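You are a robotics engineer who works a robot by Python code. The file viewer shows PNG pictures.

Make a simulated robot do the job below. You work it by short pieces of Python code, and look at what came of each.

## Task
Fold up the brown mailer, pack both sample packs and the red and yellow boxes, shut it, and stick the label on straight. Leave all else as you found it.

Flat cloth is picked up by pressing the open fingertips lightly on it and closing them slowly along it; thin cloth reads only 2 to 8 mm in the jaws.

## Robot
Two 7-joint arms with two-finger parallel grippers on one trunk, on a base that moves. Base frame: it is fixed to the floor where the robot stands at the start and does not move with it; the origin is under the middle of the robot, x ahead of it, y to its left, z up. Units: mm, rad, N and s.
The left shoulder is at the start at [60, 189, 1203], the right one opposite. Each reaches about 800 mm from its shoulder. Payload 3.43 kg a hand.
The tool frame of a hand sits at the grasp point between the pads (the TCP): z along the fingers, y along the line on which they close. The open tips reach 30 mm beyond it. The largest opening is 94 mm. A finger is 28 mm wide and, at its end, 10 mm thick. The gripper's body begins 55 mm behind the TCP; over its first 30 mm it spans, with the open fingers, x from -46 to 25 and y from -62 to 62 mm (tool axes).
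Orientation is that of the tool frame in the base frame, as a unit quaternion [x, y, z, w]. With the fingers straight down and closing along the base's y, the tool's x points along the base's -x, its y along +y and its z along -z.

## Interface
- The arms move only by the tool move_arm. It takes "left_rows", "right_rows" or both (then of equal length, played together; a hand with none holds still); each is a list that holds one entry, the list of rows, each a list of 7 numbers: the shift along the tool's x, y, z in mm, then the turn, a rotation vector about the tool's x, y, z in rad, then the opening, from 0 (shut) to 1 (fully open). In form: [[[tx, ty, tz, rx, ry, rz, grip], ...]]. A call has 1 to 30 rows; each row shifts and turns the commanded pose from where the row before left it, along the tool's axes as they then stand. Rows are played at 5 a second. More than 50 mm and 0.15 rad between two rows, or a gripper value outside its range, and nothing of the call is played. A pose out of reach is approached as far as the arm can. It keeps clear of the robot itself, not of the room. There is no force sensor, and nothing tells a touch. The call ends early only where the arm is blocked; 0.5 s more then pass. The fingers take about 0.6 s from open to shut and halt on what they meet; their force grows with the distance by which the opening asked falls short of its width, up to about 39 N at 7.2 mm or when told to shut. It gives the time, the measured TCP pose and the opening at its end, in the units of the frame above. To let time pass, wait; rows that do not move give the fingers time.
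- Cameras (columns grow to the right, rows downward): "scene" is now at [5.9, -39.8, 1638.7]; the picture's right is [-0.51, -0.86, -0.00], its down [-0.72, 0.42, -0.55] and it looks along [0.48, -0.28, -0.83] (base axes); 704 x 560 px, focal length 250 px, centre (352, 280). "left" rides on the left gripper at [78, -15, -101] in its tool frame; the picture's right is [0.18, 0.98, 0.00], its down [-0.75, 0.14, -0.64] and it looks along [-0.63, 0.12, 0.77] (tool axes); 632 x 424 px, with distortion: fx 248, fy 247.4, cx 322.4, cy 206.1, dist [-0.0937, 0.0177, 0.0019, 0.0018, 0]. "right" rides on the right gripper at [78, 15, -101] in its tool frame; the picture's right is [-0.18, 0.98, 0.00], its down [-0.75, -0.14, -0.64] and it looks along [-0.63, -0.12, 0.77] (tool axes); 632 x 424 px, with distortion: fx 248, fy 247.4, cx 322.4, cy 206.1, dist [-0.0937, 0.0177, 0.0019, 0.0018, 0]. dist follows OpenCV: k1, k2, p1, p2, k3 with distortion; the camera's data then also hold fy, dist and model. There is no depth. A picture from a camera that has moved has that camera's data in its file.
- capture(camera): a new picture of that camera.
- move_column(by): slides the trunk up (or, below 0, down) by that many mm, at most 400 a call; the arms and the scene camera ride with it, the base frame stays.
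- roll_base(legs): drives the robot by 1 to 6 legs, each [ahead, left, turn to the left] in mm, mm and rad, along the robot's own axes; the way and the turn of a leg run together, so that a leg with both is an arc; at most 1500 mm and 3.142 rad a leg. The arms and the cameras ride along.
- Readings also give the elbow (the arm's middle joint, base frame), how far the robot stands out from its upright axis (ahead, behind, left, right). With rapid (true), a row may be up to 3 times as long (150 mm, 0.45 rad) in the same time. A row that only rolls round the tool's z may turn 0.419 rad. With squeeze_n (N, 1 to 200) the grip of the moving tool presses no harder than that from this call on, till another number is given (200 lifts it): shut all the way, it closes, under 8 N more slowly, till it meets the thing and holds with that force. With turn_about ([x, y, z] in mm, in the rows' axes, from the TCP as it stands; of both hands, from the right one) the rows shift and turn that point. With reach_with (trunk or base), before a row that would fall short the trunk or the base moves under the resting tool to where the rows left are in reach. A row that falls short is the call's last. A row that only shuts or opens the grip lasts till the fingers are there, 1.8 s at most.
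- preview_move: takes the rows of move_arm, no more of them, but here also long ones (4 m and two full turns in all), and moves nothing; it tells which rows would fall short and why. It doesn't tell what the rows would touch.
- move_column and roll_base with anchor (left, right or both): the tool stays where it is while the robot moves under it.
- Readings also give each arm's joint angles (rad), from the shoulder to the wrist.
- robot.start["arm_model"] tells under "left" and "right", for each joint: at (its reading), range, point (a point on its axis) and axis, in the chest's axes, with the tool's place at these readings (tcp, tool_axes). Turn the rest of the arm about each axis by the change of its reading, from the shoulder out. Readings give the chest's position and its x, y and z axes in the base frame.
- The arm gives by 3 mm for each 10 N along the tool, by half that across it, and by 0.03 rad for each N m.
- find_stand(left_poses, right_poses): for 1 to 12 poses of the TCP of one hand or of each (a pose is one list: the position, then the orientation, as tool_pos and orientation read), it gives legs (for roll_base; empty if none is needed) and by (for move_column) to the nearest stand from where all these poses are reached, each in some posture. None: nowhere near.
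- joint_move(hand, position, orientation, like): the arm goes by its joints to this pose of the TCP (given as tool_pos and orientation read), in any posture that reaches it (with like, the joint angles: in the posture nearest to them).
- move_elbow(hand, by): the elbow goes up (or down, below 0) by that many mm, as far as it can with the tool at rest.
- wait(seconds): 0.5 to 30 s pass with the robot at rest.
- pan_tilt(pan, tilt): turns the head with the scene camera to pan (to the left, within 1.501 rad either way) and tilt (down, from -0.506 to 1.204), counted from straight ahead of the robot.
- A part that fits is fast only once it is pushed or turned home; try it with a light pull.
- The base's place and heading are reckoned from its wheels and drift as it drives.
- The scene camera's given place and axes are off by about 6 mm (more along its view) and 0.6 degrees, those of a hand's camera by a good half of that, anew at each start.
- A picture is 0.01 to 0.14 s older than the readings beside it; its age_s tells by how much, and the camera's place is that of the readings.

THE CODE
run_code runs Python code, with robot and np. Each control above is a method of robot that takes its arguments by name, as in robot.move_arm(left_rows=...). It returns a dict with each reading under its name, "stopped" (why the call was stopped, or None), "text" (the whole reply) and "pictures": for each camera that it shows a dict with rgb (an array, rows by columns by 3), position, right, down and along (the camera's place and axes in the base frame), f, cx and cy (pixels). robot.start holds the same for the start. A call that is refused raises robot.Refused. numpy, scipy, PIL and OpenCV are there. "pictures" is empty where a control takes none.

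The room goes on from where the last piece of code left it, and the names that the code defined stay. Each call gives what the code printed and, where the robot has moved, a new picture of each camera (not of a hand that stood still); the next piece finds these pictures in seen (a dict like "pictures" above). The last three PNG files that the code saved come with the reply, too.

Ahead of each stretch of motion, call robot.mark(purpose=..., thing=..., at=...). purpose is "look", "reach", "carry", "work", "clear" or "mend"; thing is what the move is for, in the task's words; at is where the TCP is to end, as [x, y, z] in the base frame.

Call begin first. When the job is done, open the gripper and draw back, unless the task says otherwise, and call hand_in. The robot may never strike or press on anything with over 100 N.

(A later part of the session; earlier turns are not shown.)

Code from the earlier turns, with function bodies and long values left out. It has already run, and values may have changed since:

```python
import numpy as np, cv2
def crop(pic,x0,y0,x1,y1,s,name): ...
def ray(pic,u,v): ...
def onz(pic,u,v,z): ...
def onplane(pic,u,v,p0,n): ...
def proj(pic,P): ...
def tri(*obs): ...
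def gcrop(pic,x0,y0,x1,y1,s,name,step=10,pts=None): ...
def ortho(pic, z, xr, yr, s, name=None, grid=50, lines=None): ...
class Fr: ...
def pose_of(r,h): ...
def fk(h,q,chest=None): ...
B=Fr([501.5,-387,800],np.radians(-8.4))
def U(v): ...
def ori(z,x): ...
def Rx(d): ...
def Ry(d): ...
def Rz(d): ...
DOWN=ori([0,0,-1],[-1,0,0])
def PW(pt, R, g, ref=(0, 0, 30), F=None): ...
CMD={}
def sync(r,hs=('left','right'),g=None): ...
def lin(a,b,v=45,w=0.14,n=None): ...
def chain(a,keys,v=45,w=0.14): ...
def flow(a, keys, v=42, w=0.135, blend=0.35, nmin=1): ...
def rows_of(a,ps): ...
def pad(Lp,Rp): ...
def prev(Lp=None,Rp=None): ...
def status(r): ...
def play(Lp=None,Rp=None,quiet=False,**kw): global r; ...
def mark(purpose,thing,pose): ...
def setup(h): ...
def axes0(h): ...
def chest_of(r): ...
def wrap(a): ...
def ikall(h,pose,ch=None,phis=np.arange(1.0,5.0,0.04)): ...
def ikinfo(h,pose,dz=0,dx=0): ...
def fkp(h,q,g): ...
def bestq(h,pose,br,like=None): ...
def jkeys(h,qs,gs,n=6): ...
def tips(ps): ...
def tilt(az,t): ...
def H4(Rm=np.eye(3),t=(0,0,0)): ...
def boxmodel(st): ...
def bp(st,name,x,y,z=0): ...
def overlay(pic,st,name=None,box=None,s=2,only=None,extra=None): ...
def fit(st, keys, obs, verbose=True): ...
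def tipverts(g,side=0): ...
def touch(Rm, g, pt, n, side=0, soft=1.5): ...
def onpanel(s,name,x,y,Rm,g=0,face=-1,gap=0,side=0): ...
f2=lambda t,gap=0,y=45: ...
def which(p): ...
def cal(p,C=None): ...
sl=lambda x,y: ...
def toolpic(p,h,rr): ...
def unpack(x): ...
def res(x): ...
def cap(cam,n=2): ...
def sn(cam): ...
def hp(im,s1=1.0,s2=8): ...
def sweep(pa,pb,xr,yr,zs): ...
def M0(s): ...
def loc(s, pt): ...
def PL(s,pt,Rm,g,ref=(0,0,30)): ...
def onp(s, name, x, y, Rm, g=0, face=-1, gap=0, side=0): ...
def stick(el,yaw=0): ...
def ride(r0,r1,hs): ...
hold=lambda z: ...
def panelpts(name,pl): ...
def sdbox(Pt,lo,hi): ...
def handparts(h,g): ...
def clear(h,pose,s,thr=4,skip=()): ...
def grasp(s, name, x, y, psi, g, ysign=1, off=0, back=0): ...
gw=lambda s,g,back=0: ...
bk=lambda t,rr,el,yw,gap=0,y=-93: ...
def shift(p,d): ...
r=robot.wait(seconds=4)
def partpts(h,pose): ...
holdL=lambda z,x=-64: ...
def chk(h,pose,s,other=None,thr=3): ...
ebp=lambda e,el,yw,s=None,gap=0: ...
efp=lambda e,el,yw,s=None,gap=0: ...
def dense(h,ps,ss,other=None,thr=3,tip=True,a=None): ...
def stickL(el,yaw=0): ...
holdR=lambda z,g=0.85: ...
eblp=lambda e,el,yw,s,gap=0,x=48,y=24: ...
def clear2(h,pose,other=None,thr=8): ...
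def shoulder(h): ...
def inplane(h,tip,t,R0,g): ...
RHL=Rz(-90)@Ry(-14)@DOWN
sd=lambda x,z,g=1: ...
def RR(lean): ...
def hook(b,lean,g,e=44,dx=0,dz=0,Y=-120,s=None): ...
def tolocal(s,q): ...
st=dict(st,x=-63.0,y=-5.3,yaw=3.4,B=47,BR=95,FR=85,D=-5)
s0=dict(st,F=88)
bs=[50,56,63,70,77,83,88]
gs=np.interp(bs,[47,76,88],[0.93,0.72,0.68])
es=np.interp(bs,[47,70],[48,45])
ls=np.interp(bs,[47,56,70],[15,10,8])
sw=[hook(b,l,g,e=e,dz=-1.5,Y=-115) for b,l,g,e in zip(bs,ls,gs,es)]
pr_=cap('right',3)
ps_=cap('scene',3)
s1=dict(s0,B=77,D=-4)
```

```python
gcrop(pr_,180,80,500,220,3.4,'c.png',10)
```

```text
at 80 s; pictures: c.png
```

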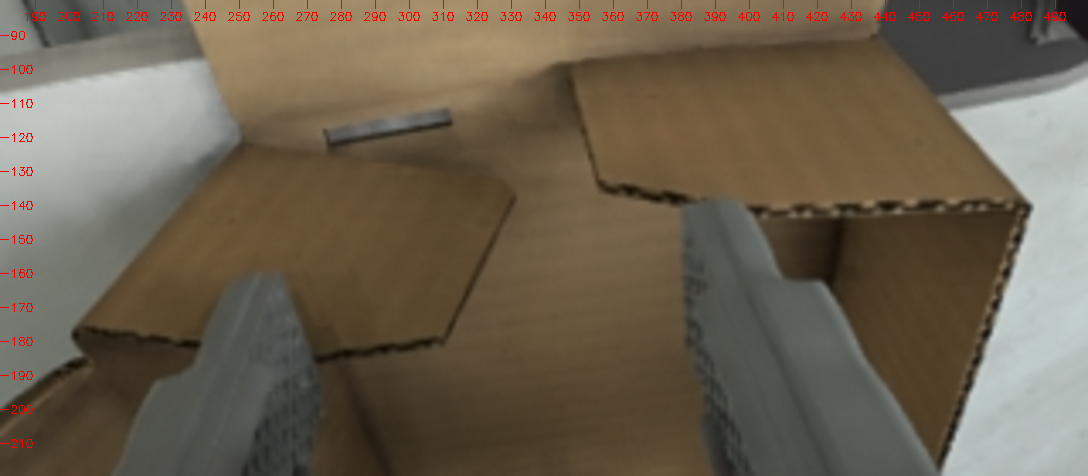

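```python
obs=[(pr_,'BR',(71,55,-1.5),(310,179)),(pr_,'BR',(71,7,-1.5),(331,137)),(pr_,'BR',(67,2.5,-1.5),(327,132.5)),(pr_,'BR',(0,70,-1.5),(203,175.5)),
     (pr_,'base',(56.5,-113.5,1.5),(275,118)),(pr_,'base',(25,-113.5,1.5),(311.5,111.5)),(pr_,'base',(56.5,-108.5,1.5),(276.3,122.5)),(pr_,'base',(25,-108.5,1.5),(312.5,116)),
     (pr_,'FR',(71,-55,-1.5),(355.5,132.5)),(pr_,'FR',(0,-70,-1.5),(481,138.5))]
s2=fit(s1,['x','y','B','BR','FR','F'],obs)
p,Rm=pose_of(r,'right');Rb=B.R.T@Rm;pb=B.b(p)
g=r['right_width']/94
for x in(-11,0,11): 
    q=pb+Rb@[x,-g*47,30];M=boxmodel(s2)['BR'][0];q2=pb+Rb@[x,g*47,30];M2=boxmodel(s2)['FR'][0];print(x,tolocal(s2,q),M[:3,:3].T@(q-M[:3,3]),M2[:3,:3].T@(q2-M2[:3,3]))
```

```text
{'x': -63.5, 'y': -6.2, 'B': 71.7, 'BR': 99.3, 'FR': 85.3, 'F': 89.1} res [-0.4  0.4 -0.7 -0.4 -0.1  0.   1.1 -0.6 -0.3  0.1  0.  -0.1  0.2  0.9  0.3  0.8  1.5  0.  -1.5 -1.9]
-11 [  49.4 -101.8   81. ] [52.  67.   3.8] [ 58.4 -77.4  17.3]
0 [  49.4 -112.7   79.4] [49.8 65.5 -6.8] [ 59.3 -75.9   6.4]
11 [  49.4 -123.6   77.9] [ 47.5  64.  -17.5] [ 60.1 -74.4  -4.5]
at 80 s; pictures: none, as the robot has not moved
```

```python
st=dict(st,x=-63.3,y=-5.5,yaw=3.4,BR=99,FR=85);s0=dict(st,F=89)
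sw2=[hook(79,8,0.70,e=48,dz=-3,Y=-115),hook(85,8,0.68,e=48,dz=-3,Y=-115),hook(90,8,0.67,e=48,dz=-4,Y=-115),hook(90,8,0.67,e=48,dz=-12,Y=-115.5)]
print(np.round(tips([CMD['right']]+sw2),1))
mark('work','back wall and right ears of the mailer',sw2[-1])
play(None,sw2)
pr_=cap('right',3);ps_=cap('scene',3);pl_=cap('left',3)
s1=dict(s0,B=90,F=90,D=-8)
overlay(pr_,s1,'c.png',(120,0,560,300),2.4)
overlay(pl_,s1,'b.png',(0,0,632,424),1.7)
overlay(ps_,s1,'a.png',(270,220,500,440),4.3)
```

```text
[[ -40.4 -119.2   75.6]
 [ -45.5 -119.6   73.5]
 [ -52.2 -120.    69.5]
 [ -57.7 -120.4   64.6]
 [ -57.7 -120.9   56.6]]
left tip [-99.   47.7   4.8] err [0.4 0.6 9.4] rot [-0.  -1.9 -0.1] w 92.8 q [-0.538, 0.461, 0.571, 1.977, -1.532, -0.204, 0.445]
right tip [ -54.6 -120.3   71.2] err [ 2.5  0.8 14.6] rot [-0.3 -1.2  0.2] w 63.6 q [0.126, 0.136, 0.628, 2.049, -2.726, -0.344, 1.11]
t 81.0 chest z 1100.0 stopped None
at 81 s; pictures: scene, right, c.png, b.png, a.png
```

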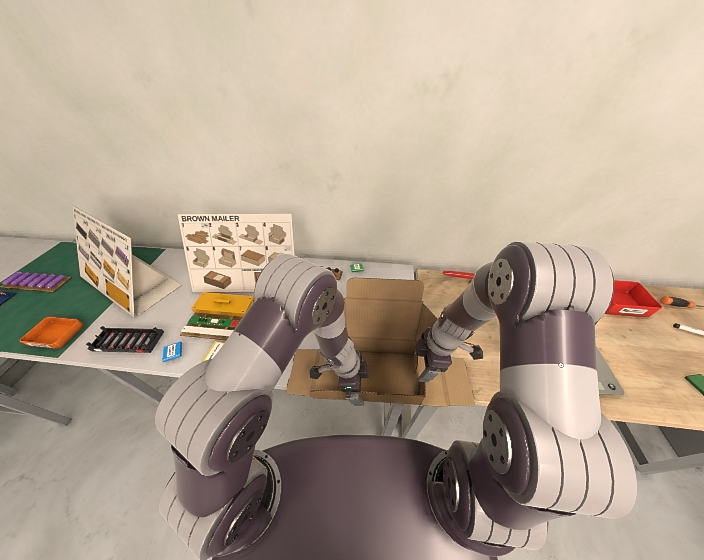

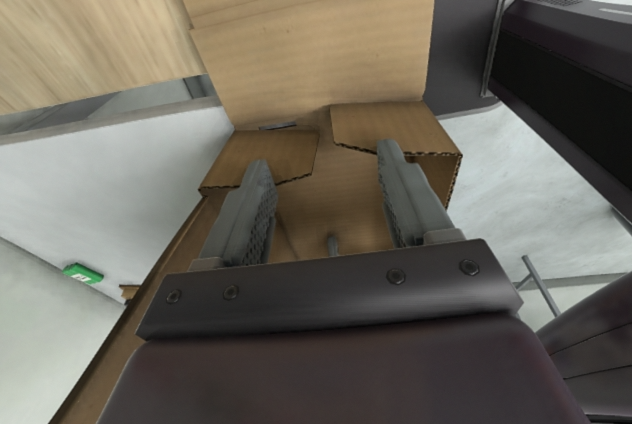

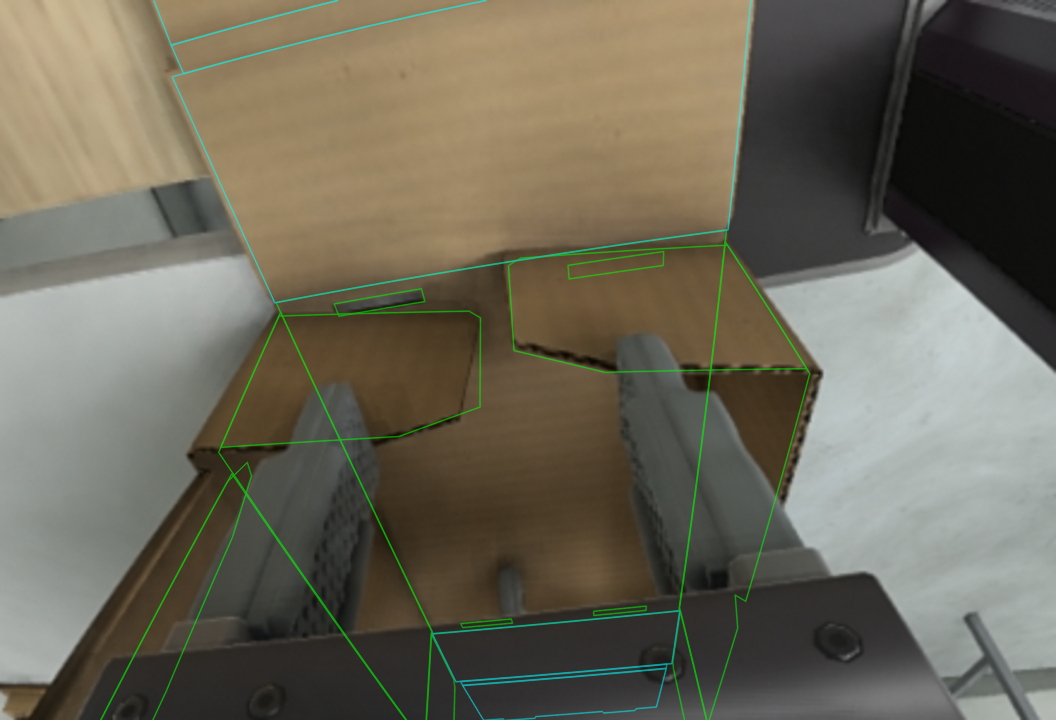

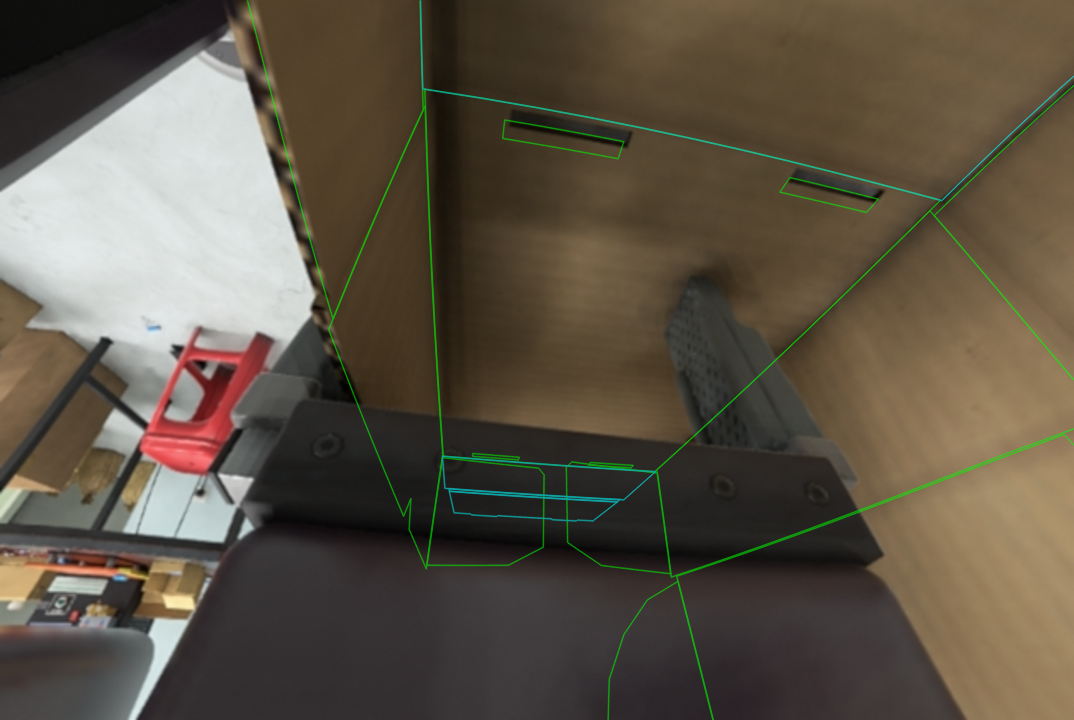

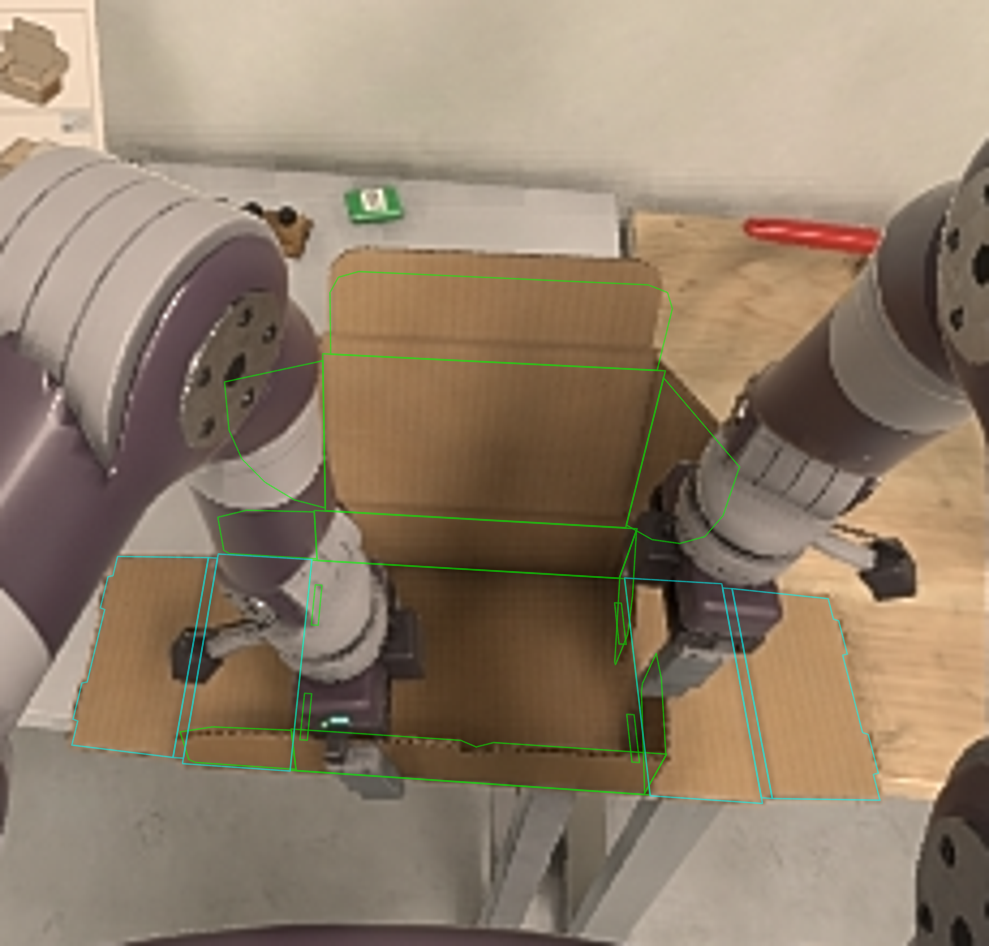

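```python
gcrop(pr_,180,80,500,220,3.4,'c.png',10)
gcrop(pl_,230,20,632,300,2.7,'b.png',20)
gcrop(ps_,280,265,490,420,5,'a.png',10)
```

```text
at 81 s; pictures: c.png, b.png, a.png
```

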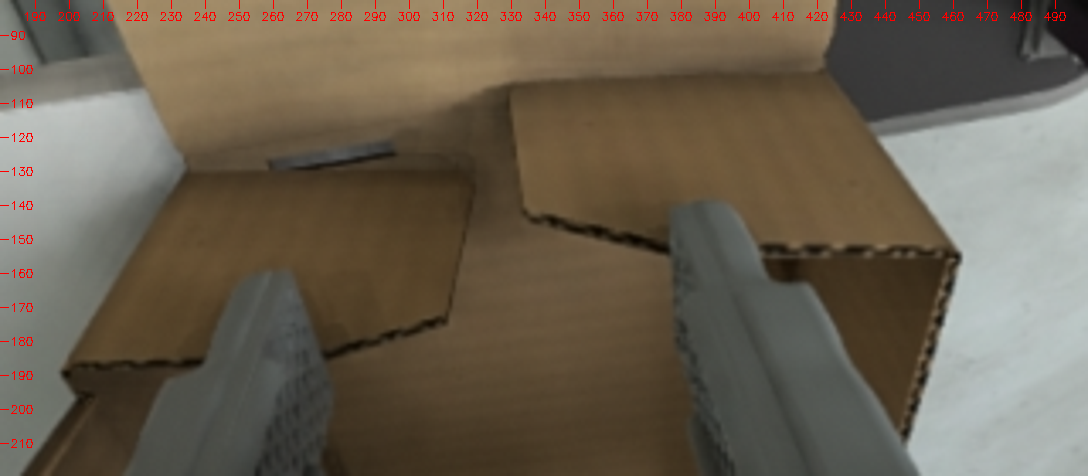

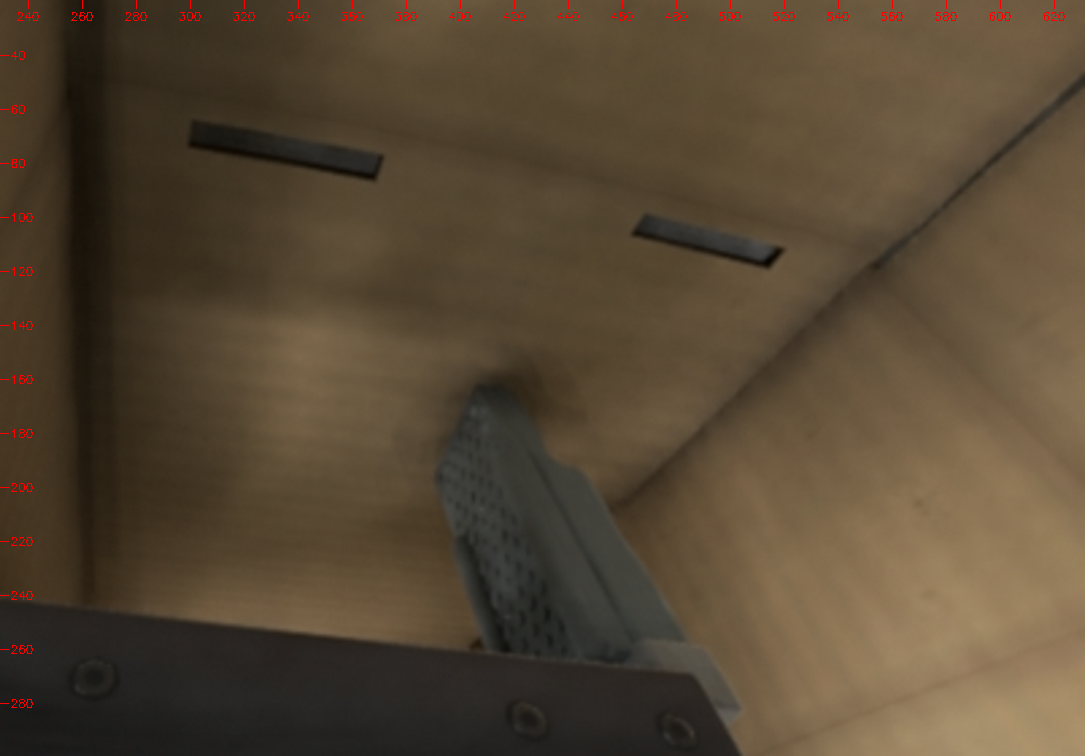

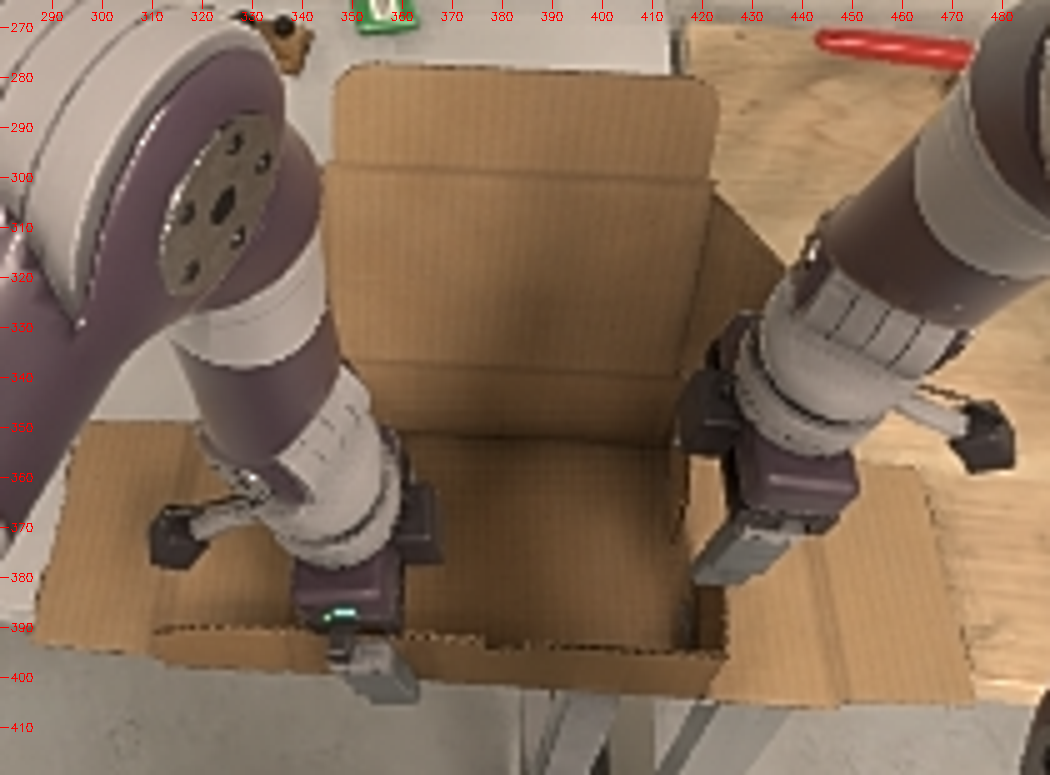

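```python
obsR=[(pr_,'BR',(71,55,-1.5),(311,172.5)),(pr_,'BR',(71,7,-1.5),(319,133)),(pr_,'BR',(0,70,-1.5),(199.5,186.5)),
     (pr_,'base',(56.5,-113.5,1.5),(258,126.5)),(pr_,'base',(25,-113.5,1.5),(295,121)),(pr_,'base',(25,-108.5,1.5),(296,125.2)),
     (pr_,'FR',(71,-55,-1.5),(333.5,141.5)),(pr_,'FR',(0,-70,-1.5),(461,153))]
obsL=[(pl_,'base',(-56.5,113.5,1.5),(300.5,64)),(pl_,'base',(-56.5,108.5,1.5),(299.5,73.5)),(pl_,'base',(-25,113.5,1.5),(371.5,77)),(pl_,'base',(-25,108.5,1.5),(369,86)),
      (pl_,'base',(25,113.5,1.5),(468.5,98.5)),(pl_,'base',(25,108.5,1.5),(463.5,106.5)),(pl_,'base',(56.5,113.5,1.5),(520,111.5)),(pl_,'base',(56.5,108.5,1.5),(515,119))]
obsS=[(ps_,'D',(152,-106,0),(422.5,301.3)),(ps_,'T',(67,0,0),(385,278.3)),(ps_,'IL',(69.5,70,0),(287,393.5)),(ps_,'IL',(69.5,-70,0),(295,349)),(ps_,'IR',(69.5,-70,0),(474,405)),(ps_,'IR',(69.5,70,0),(462.5,358.5))]
sR=fit(s1,['x','y','B','BR','FR','F'],obsR)
sL=fit(s1,['x','y','yaw'],obsL)
sA=fit(s1,['x','y','yaw','B','BR','FR','F','D','T'],obsR+obsL+obsS)
overlay(ps_,sA,'a.png',(270,220,500,440),4.3)
```

```text
{'x': -63.2, 'y': -5.3, 'B': 84.0, 'BR': 97.1, 'FR': 82.9, 'F': 88.6} res [-1.1  0.3 -1.  -0.1  1.5 -1.   0.4  0.8 -0.1 -0.1  0.3  1.1  2.1 -0.  -2.  -2.1]
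{'x': -63.6, 'y': -1.7, 'yaw': 3.1} res [-2.  -1.6 -2.3  0.4 -0.6 -0.6 -1.8  0.9  2.3  0.8  1.   1.8  3.5  1.5  1.2  2. ]
{'x': -63.1, 'y': -2.3, 'yaw': 3.2, 'B': 83.4, 'BR': 94.3, 'FR': 80.6, 'F': 88.5, 'D': -4.4, 'T': -3.2} res [-1.7  0.5 -0.9 -0.1  2.6  2.   1.6  3.7  0.9  3.   1.3  4.1  3.4  0.2 -2.6  2.3 -1.8  0.2 -2.1  2.1 -0.8  0.9 -1.9  2.3  1.9  1.9  0.7  2.8  3.   2.3  0.8
  2.8 -0.3  0.1 -0.1  0.  -1.8 -1.2  1.  -0.5 -1.   0.7 -1.3  0.3]
at 81 s; pictures: a.png
```

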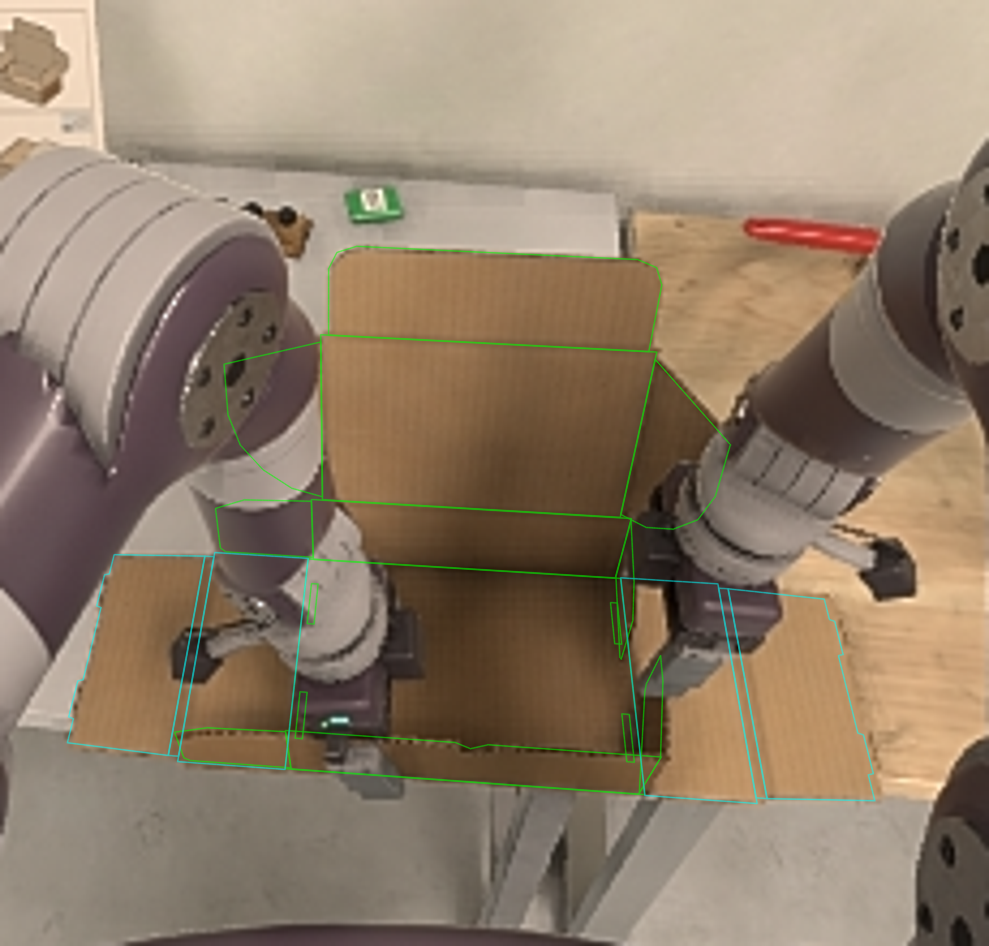

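```python
st=dict(st,x=-63.6,y=-2.3,yaw=3.1,B=84,F=88.6,D=-4.4,T=-3,BR=97,FR=83,FL=0,BL=0)
def cornerp(s,name,e,h,Rm,g,side=0,face=-1,gap=1.0):
    Rm=Rz(s.get('yaw',0))@Rm;M=boxmodel(s)[name][0];n=M[:3,2]*face
    V=tipverts(g,side)*[11/12,1,1];d=(V@Rm.T)@n
    w=np.exp(-(d-d.min())/0.8);c=(V*w[:,None]).sum(0)/w.sum();off=(c@Rm.T)@n-d.min()
    return PW(M[:3,:3]@np.array([e,h,0.])+M[:3,3]+n*(1.5+gap+off),Rm,g,c)
def flp(t,g,gap=1.0):
    e=np.interp(t,[0,15,80,100,170],[56,50,57,46,51]);return cornerp(dict(st,FL=t),'FL',e,40,RHL,g,-1,gap=gap)
k1=shift(CMD['left'],(-5,4,26))
k2=flp(0,0.9,gap=6)
app=flow(CMD['left'],[k1,k2],blend=0.3)
ts=[18,36,54,72,90,108,126,143,158,170]
gs=np.interp(ts,[0,70,120],[0.9,0.5,0.3])
swf=[flp(t,g) for t,g in zip(ts,gs)]
dense('left',app,st,CMD['right'])
dense('left',swf,[dict(st,FL=t) for t in ts],CMD['right'],a=app[-1])
print(np.round([tolocal(st,t) for t in tips(app+swf)]))
prev(app+swf)
for p in (k2,swf[4],swf[-1]): ikinfo('left',p)
```

```text
row 0 {'base/tip+': -3.0, 'F/fin-': 2.0, 'bench/tip+': -1.0}
 row 0 {'FL/tip-': 1.0}
 row 1 {'FL/tip-': 1.0}
 row 2 {'FL/tip-': 1.0}
 row 3 {'FL/tip-': 1.0}
 row 4 {'FL/tip-': 1.0}
 row 5 {'FL/tip-': 1.0}
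 row 6 {'FL/tip-': 1.0, 'FL/fin-': 2.0}
 row 7 {'FL/tip-': 1.0, 'FL/fin-': 1.0}
 row 8 {'FL/tip-': 0.0, 'FL/fin-': 0.0}
 row 9 {'FL/tip-': 1.0, 'FL/fin-': -1.0}
[[-39.  67.  21.]
 [-40. 100.  29.]
 [-41. 135.  35.]
 [-43. 171.  41.]
 [-27. 173.  39.]
 [-16. 168.  40.]
 [ -7. 159.  40.]
 [ -1. 144.  40.]
 [ -2. 127.  40.]
 [ -8. 113.  40.]
 [-15.  99.  40.]
 [-23.  87.  40.]
 [-34.  79.  39.]
 [-44.  75.  39.]]
preview 14 rows: every row is in reach
   A margin 0.50 [-0.13  0.22  0.67  2.07  0.97  0.3  -2.46] phi 2.68..3.08
   B margin 0.50 [-0.13  0.22  0.67  2.07 -2.17 -0.3   0.68] phi 2.68..3.08
   A margin 0.61 [-0.26  0.3   0.66  1.88  0.76  0.35 -2.11] phi 2.48..2.96
   B margin 0.57 [-0.26  0.39  0.5   1.98 -2.29 -0.32  0.95] phi 2.48..2.96
   A margin 0.56 [-0.47  0.29  0.62  2.01  1.06  0.26 -2.21] phi 2.60..3.00
   B margin 0.56 [-0.47  0.29  0.62  2.01 -2.08 -0.26  0.93] phi 2.60..3.00
at 81 s; pictures: scene
```

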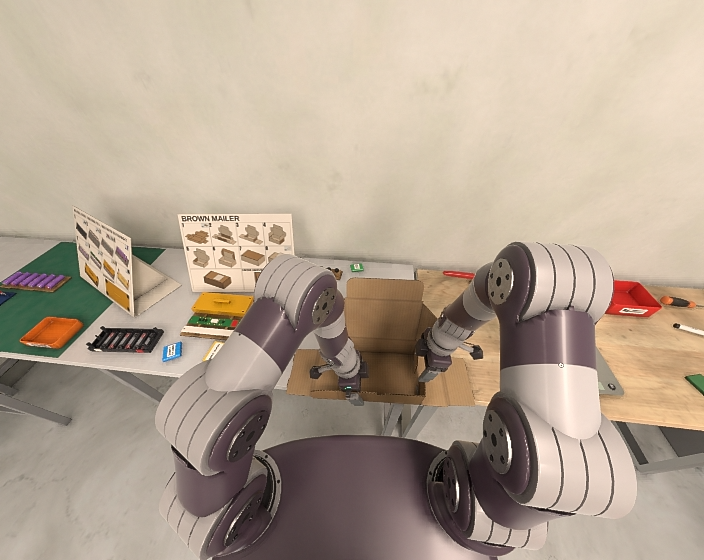

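```python
def flp(t,g,gap=1.0):
    e=np.interp(t,[0,15,80,100,170],[54,50,56,46,50]);return cornerp(dict(st,FL=t),'FL',e,43,RHL,g,-1,gap=gap)
k1=shift(CMD['left'],(-5,3,28));k2=flp(0,0.92,gap=7)
app=flow(CMD['left'],[k1,k2],blend=0.3)
ts=[18,36,54,72,90,108,126,143,158,169]
gs=np.interp(ts,[0,70,120],[0.9,0.5,0.3])
swf=[flp(t,g) for t,g in zip(ts,gs)]
mark('work','front left ear of the mailer',swf[-1])
play(app+swf)
pr_=cap('right',3);ps_=cap('scene',3);pl_=cap('left',3)
s1=dict(st,FL=169)
overlay(pr_,s1,'c.png',(120,0,560,300),2.4)
overlay(pl_,s1,'b.png',(0,0,632,424),1.7)
overlay(ps_,s1,'a.png',(270,220,500,440),4.3)
```

```text
left tip [-110.6   71.7   43.2] err [-0.2  0.5  1. ] rot [-0.  -0.3 -0.2] w 28.1 q [-0.469, 0.475, 0.283, 2.238, -1.785, -0.225, 0.627]
right tip [ -55.2 -120.3   71.2] err [ 2.2  0.5 14.6] rot [ 0.  -0.5  0. ] w 60.2 q [0.129, 0.141, 0.625, 2.051, -2.726, -0.354, 1.112]
t 84.2 chest z 1099.5 stopped None
at 84 s; pictures: scene, right, left, c.png, b.png, a.png
```

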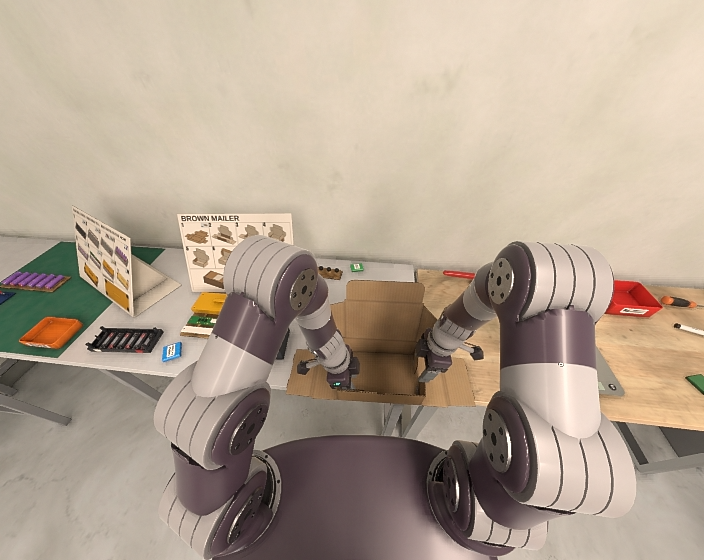

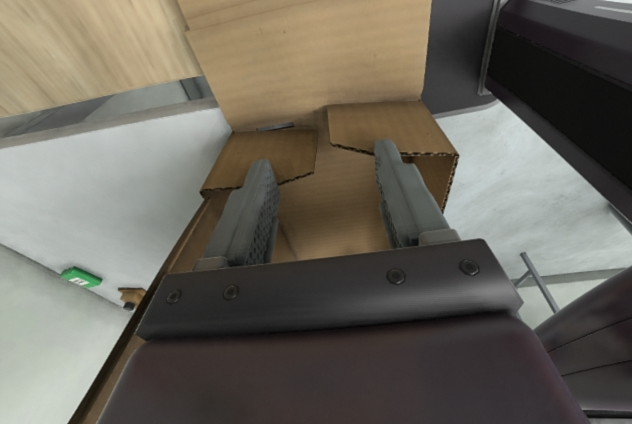

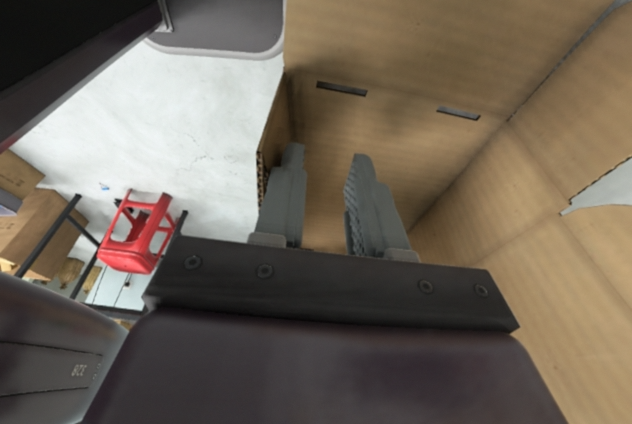

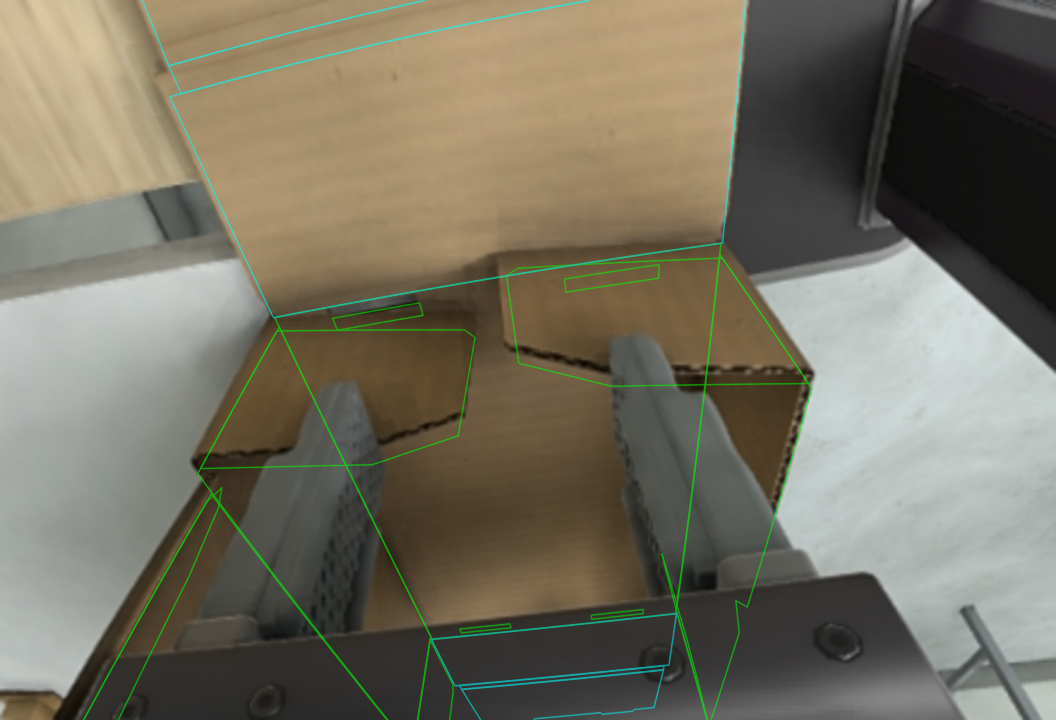

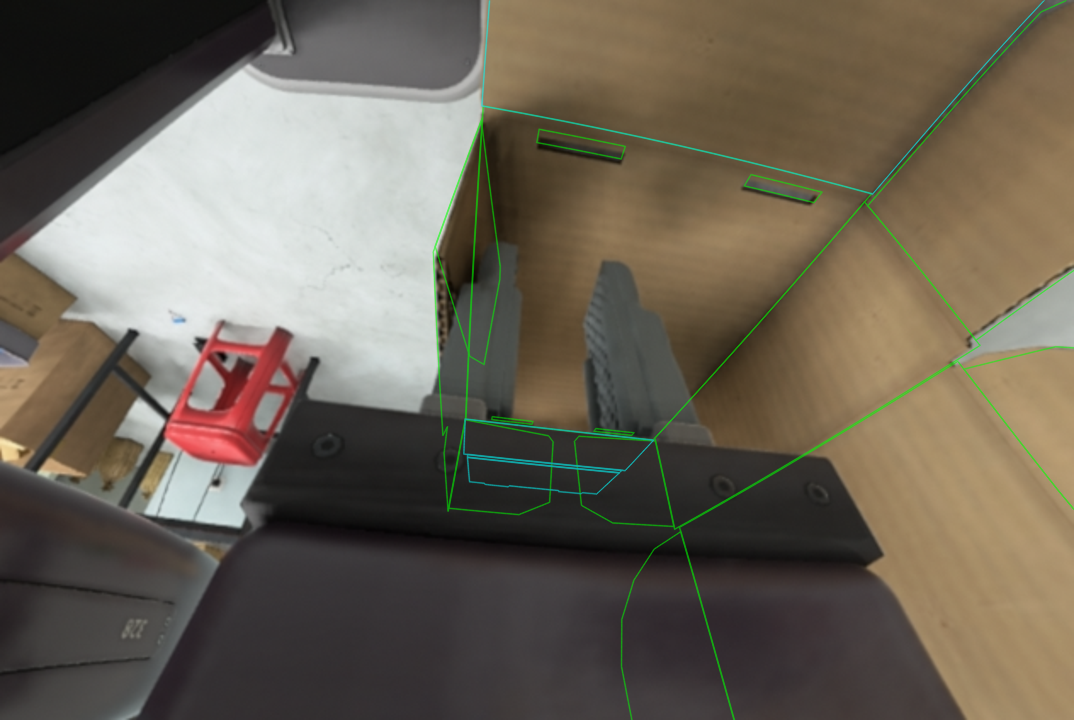

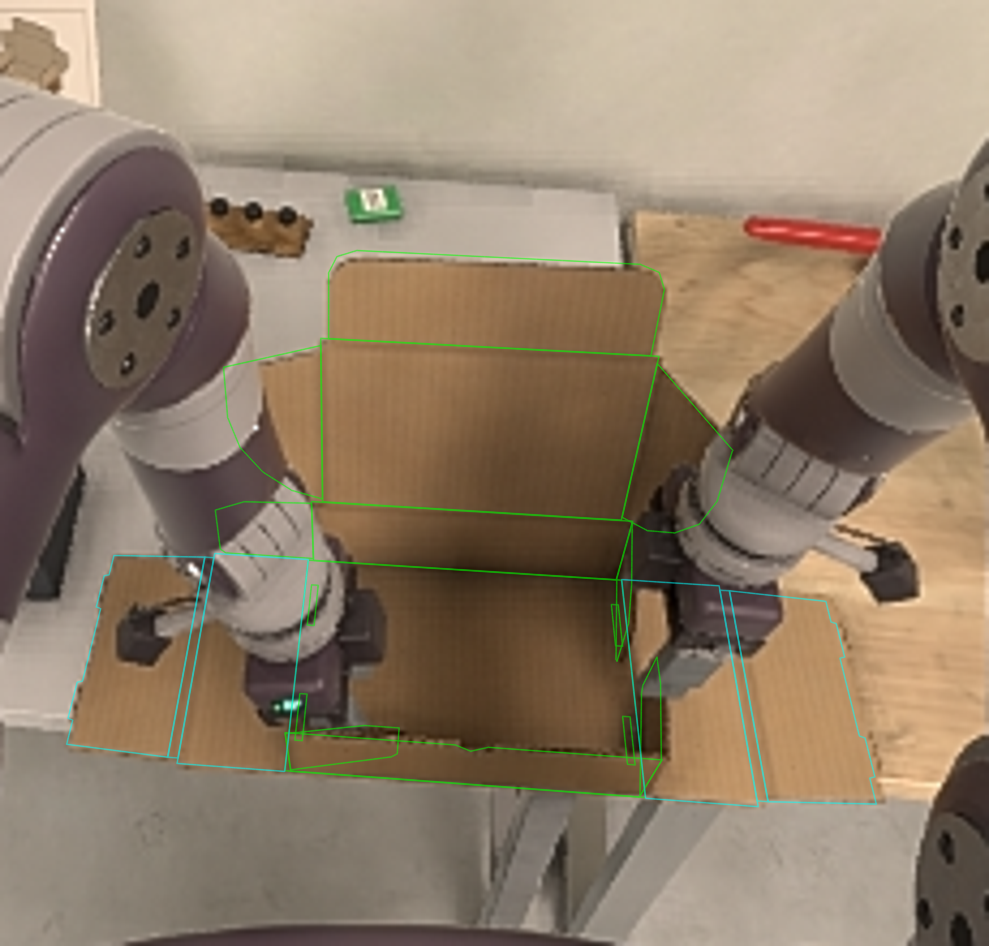

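```python
st=dict(st,B=85,y=-2.8)
def RL(l,u,yaw=0): return Rz(yaw)@Rx(-l)@Rz(-90+90*u)@DOWN
tr=[160,148,135,122,110,98];us=np.linspace(0,0.48,7)[1:]
ret=[cornerp(dict(st,FL=t),'FL',np.interp(t,[98,170],[52,50]),43+(169-t)*0.12,RL(14+8*u,u),g,0) for t,u,g in zip(tr,us,np.interp(tr,[110,169],[0,0.3]))]
sF=dict(st,FL=84)
k=[PL(st,[-10,160,62],RL(22,0.65),0),PL(st,[50,192,74],RL(28,0.85,-4),0),PL(st,[100,196,70],RL(32,1,-10),0),PL(st,[104,176,40],RL(38,1,-10),0)]
def blp(t,gap=1.0):
    e=np.interp(t,[0,80,100,170],[44,54,46,50]);return cornerp(dict(st,BL=t),'BL',e,-np.interp(t,[0,170],[26,30]),stickL(np.interp(t,[0,90,170],[52,56,60]),np.interp(t,[0,60,170],[-10,0,24])),0,0,gap=gap)
k.append(blp(0,6))
way=flow(ret[-1],k,blend=0.3)
tb=[18,36,54,72,90,108,126,143,158,169]
swb=[blp(t) for t in tb]
print('ret');dense('left',ret,[dict(st,FL=t) for t in tr],CMD['right'])
print('way');dense('left',way,sF,CMD['right'],a=ret[-1],thr=6)
print('sweep');dense('left',swb,[dict(sF,BL=t) for t in tb],CMD['right'],a=way[-1],thr=5)
print(np.round([tolocal(st,t) for t in tips(ret+way+swb)]))
prev(ret+way+swb)
for p in (way[-1],swb[4],swb[-1]): ikinfo('left',p)
rw=np.array(rows_of(CMD['left'],ret+way+swb));print(np.round(np.linalg.norm(rw[:,3:6],axis=1),3),np.round(np.linalg.norm(rw[:,:3],axis=1)))
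```

```text
ret
 row 0 {'FL/tip-': -4.0, 'FL/fin-': -2.0}
 row 1 {'FL/tip-': 1.0, 'FL/fin-': 3.0}
 row 2 {'FL/tip-': 1.0}
 row 3 {'FL/tip-': 1.0}
 row 4 {'FL/tip-': 0.0}
 row 5 {'FL/tip-': 0.0}
way
 row 0 {'FL/tip+': -1.0, 'FL/tip-': -4.0}
 row 5 {'BL/tip+': 5.0, 'BL/tip-': 3.0}
 row 6 {'BL/fin-': 3.0, 'BL/tip-': 6.0, 'BL/fin+': 6.0}
sweep
 row 0 {'BL/tip+': 4.0, 'BL/tip-': 1.0, 'BL/fin-': 2.0}
 row 1 {'BL/tip+': 5.0, 'BL/tip-': 1.0, 'BL/fin-': 3.0, 'WL/body': 5.0}
 row 2 {'BL/tip-': 1.0, 'WL/body': 5.0}
 row 3 {'BL/tip-': 1.0}
 row 4 {'BL/tip-': 1.0}
 row 5 {'BL/tip-': 0.0}
 row 6 {'BL/tip-': 0.0}
 row 7 {'BL/tip-': 0.0}
 row 8 {'BL/tip-': 1.0}
 row 9 {'BL/tip-': 1.0, 'D/motor': 1.0, 'WL/motor': 1.0, 'BL/tip+': 5.0}
[[-39.  81.  43.]
 [-34.  87.  44.]
 [-30.  95.  45.]
 [-28. 103.  47.]
 [-28. 112.  49.]
 [-27. 122.  50.]
 [-19. 140.  56.]
 [ -8. 158.  62.]
 [ 16. 174.  67.]
 [ 46. 188.  72.]
 [ 82. 194.  71.]
 [102. 184.  53.]
 [ 98. 161.  23.]
 [ 79. 164.  24.]
 [ 64. 161.  26.]
 [ 51. 153.  27.]
 [ 40. 140.  29.]
 [ 38. 125.  29.]
 [ 23. 107.  29.]
 [ 27.  92.  29.]
 [ 35.  80.  29.]
 [ 45.  72.  29.]
 [ 54.  68.  28.]]
preview 23 rows: every row is in reach
   A margin 0.09 [ 0.07  1.06 -0.1   1.76  0.87  0.87 -1.04] phi 2.60..2.72
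   B margin 0.56 [ 0.07  0.85  0.32  1.51 -2.3  -0.9   2.14] phi 2.20..2.72
   A margin 0.36 [-0.04  0.75  0.16  2.09  1.44  0.6  -1.32] phi 2.56..3.00
   B margin 0.75 [-0.04  0.5   0.6   1.82 -1.82 -0.61  1.97] phi 2.56..3.00
   A margin 0.54 [-0.29  0.28  0.91  1.65  1.63  0.42 -0.93] phi 2.56..3.00
   B margin 0.73 [-0.29  0.44  0.64  1.84 -1.33 -0.43  2.01] phi 2.56..3.00
[0.1 0.1 0.1 0.1 0.1 0.1 0.1 0.1 0.1 0.1 0.1 0.1 0.  0.1 0.1 0.1 0.1 0.1 0.1 0.1 0.1 0.1 0. ] [ 6.  8.  9.  9.  9. 11. 21. 22. 31. 34. 37. 30. 38. 21. 16. 17. 17. 16. 25. 16. 15. 13.  9.]
at 84 s; pictures: scene
```

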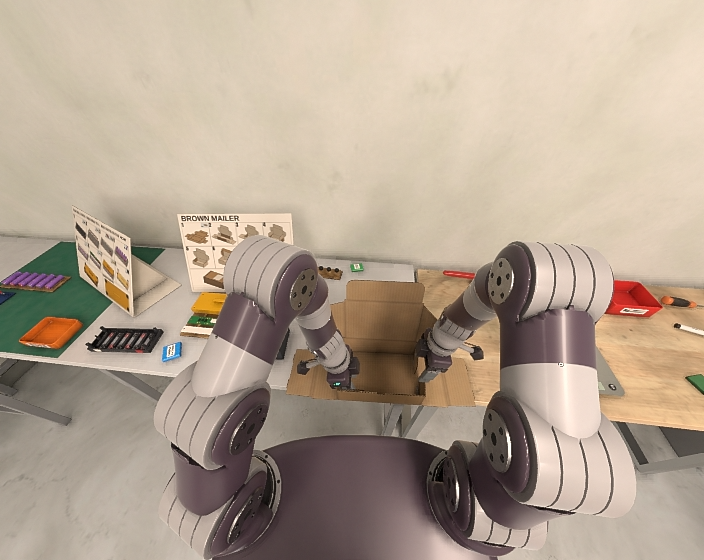

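```python
k=[PL(st,[-10,162,64],RL(22,0.65),0),PL(st,[50,200,80],RL(28,0.85,-4),0),PL(st,[106,204,76],RL(32,1,-10),0),PL(st,[110,178,42],RL(38,1,-10),0)]
def blp(t,gap=1.0):
    e=np.interp(t,[0,85,110,170],[44,58,42,49]);return cornerp(dict(st,BL=t),'BL',e,-np.interp(t,[0,170],[26,30]),stickL(np.interp(t,[0,90,170],[50,54,60]),np.interp(t,[0,50,170],[-10,-2,30])),0,0,gap=gap)
k.append(blp(0,7))
way=flow(ret[-1],k,blend=0.3)
swb=[blp(t) for t in tb]
print('way');dense('left',way,sF,CMD['right'],a=ret[-1],thr=8)
print('sweep');dense('left',swb,[dict(sF,BL=t) for t in tb],CMD['right'],a=way[-1],thr=6)
print(np.round([tolocal(st,t) for t in tips(way+swb)]))
prev(ret+way+swb)
rw=np.array(rows_of(CMD['left'],ret+way+swb));print(np.linalg.norm(rw[:,3:6],axis=1).max(),np.linalg.norm(rw[:,:3],axis=1).max())
```

```text
way
 row 0 {'FL/tip+': -1.0, 'FL/tip-': -4.0}
 row 7 {'BL/fin-': 5.0, 'BL/tip-': 7.0, 'BL/fin+': 7.0}
sweep
 row 0 {'BL/tip-': 1.0, 'BL/tip+': 4.0, 'BL/fin-': 3.0}
 row 1 {'BL/tip+': 5.0, 'BL/tip-': 1.0, 'BL/fin-': 4.0}
 row 2 {'BL/tip+': 6.0, 'BL/tip-': 1.0}
 row 3 {'BL/tip-': 1.0}
 row 4 {'BL/tip-': 1.0}
 row 5 {'BL/tip-': 1.0}
 row 6 {'BL/tip-': 0.0}
 row 7 {'BL/tip-': 0.0}
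 row 8 {'BL/tip-': 0.0}
 row 9 {'BL/tip-': 0.0, 'BL/tip+': 5.0, 'D/motor': 4.0, 'WL/motor': 4.0}
[[-20. 140.  56.]
 [-11. 157.  62.]
 [  9. 174.  69.]
 [ 36. 191.  76.]
 [ 67. 201.  79.]
 [ 99. 200.  72.]
 [108. 183.  49.]
 [ 99. 161.  22.]
 [ 79. 164.  24.]
 [ 63. 162.  25.]
 [ 49. 154.  27.]
 [ 37. 141.  29.]
 [ 34. 125.  29.]
 [ 27. 108.  29.]
 [ 30.  94.  29.]
 [ 37.  81.  29.]
 [ 46.  72.  29.]
 [ 54.  67.  28.]]
preview 24 rows: every row is in reach
0.12615852765815452 35.52983719430836
at 84 s; pictures: scene
```

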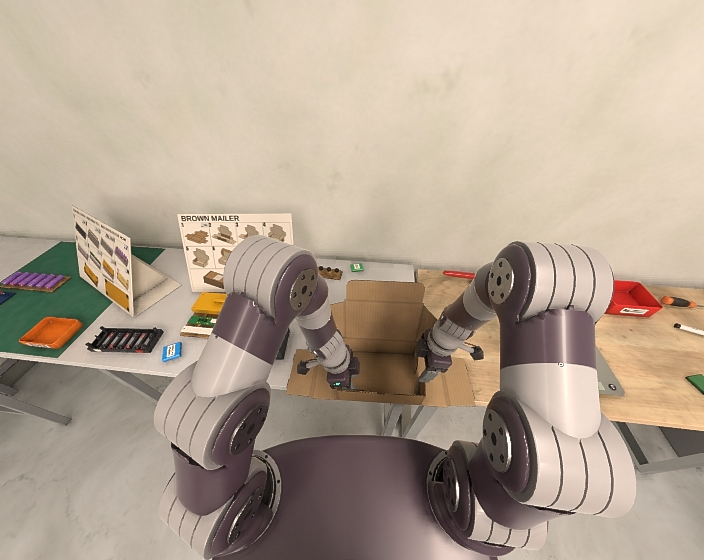

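```python
mark('reach','back left ear of the mailer',way[-1])
play(ret+way)
pr_=cap('right',3);ps_=cap('scene',3);pl_=cap('left',3)
s1=dict(st,FL=85)
overlay(pl_,s1,'b.png',(0,0,632,424),1.7)
overlay(ps_,s1,'a.png',(250,220,500,440),4.2)
```

```text
left tip [ 25.  163.3  21.9] err [-1.8 -0.  -0.5] rot [-0.   0.  -0.1] w 0.0 q [0.087, 1.089, -0.119, 1.758, -2.258, -0.906, 2.077]
right tip [ -54.7 -120.2   71. ] err [ 2.5  0.7 14.4] rot [-0.  -0.9 -0. ] w 60.1 q [0.129, 0.138, 0.63, 2.051, -2.717, -0.349, 1.101]
t 88.1 chest z 1099.5 stopped None
at 88 s; pictures: scene, left, b.png, a.png
```

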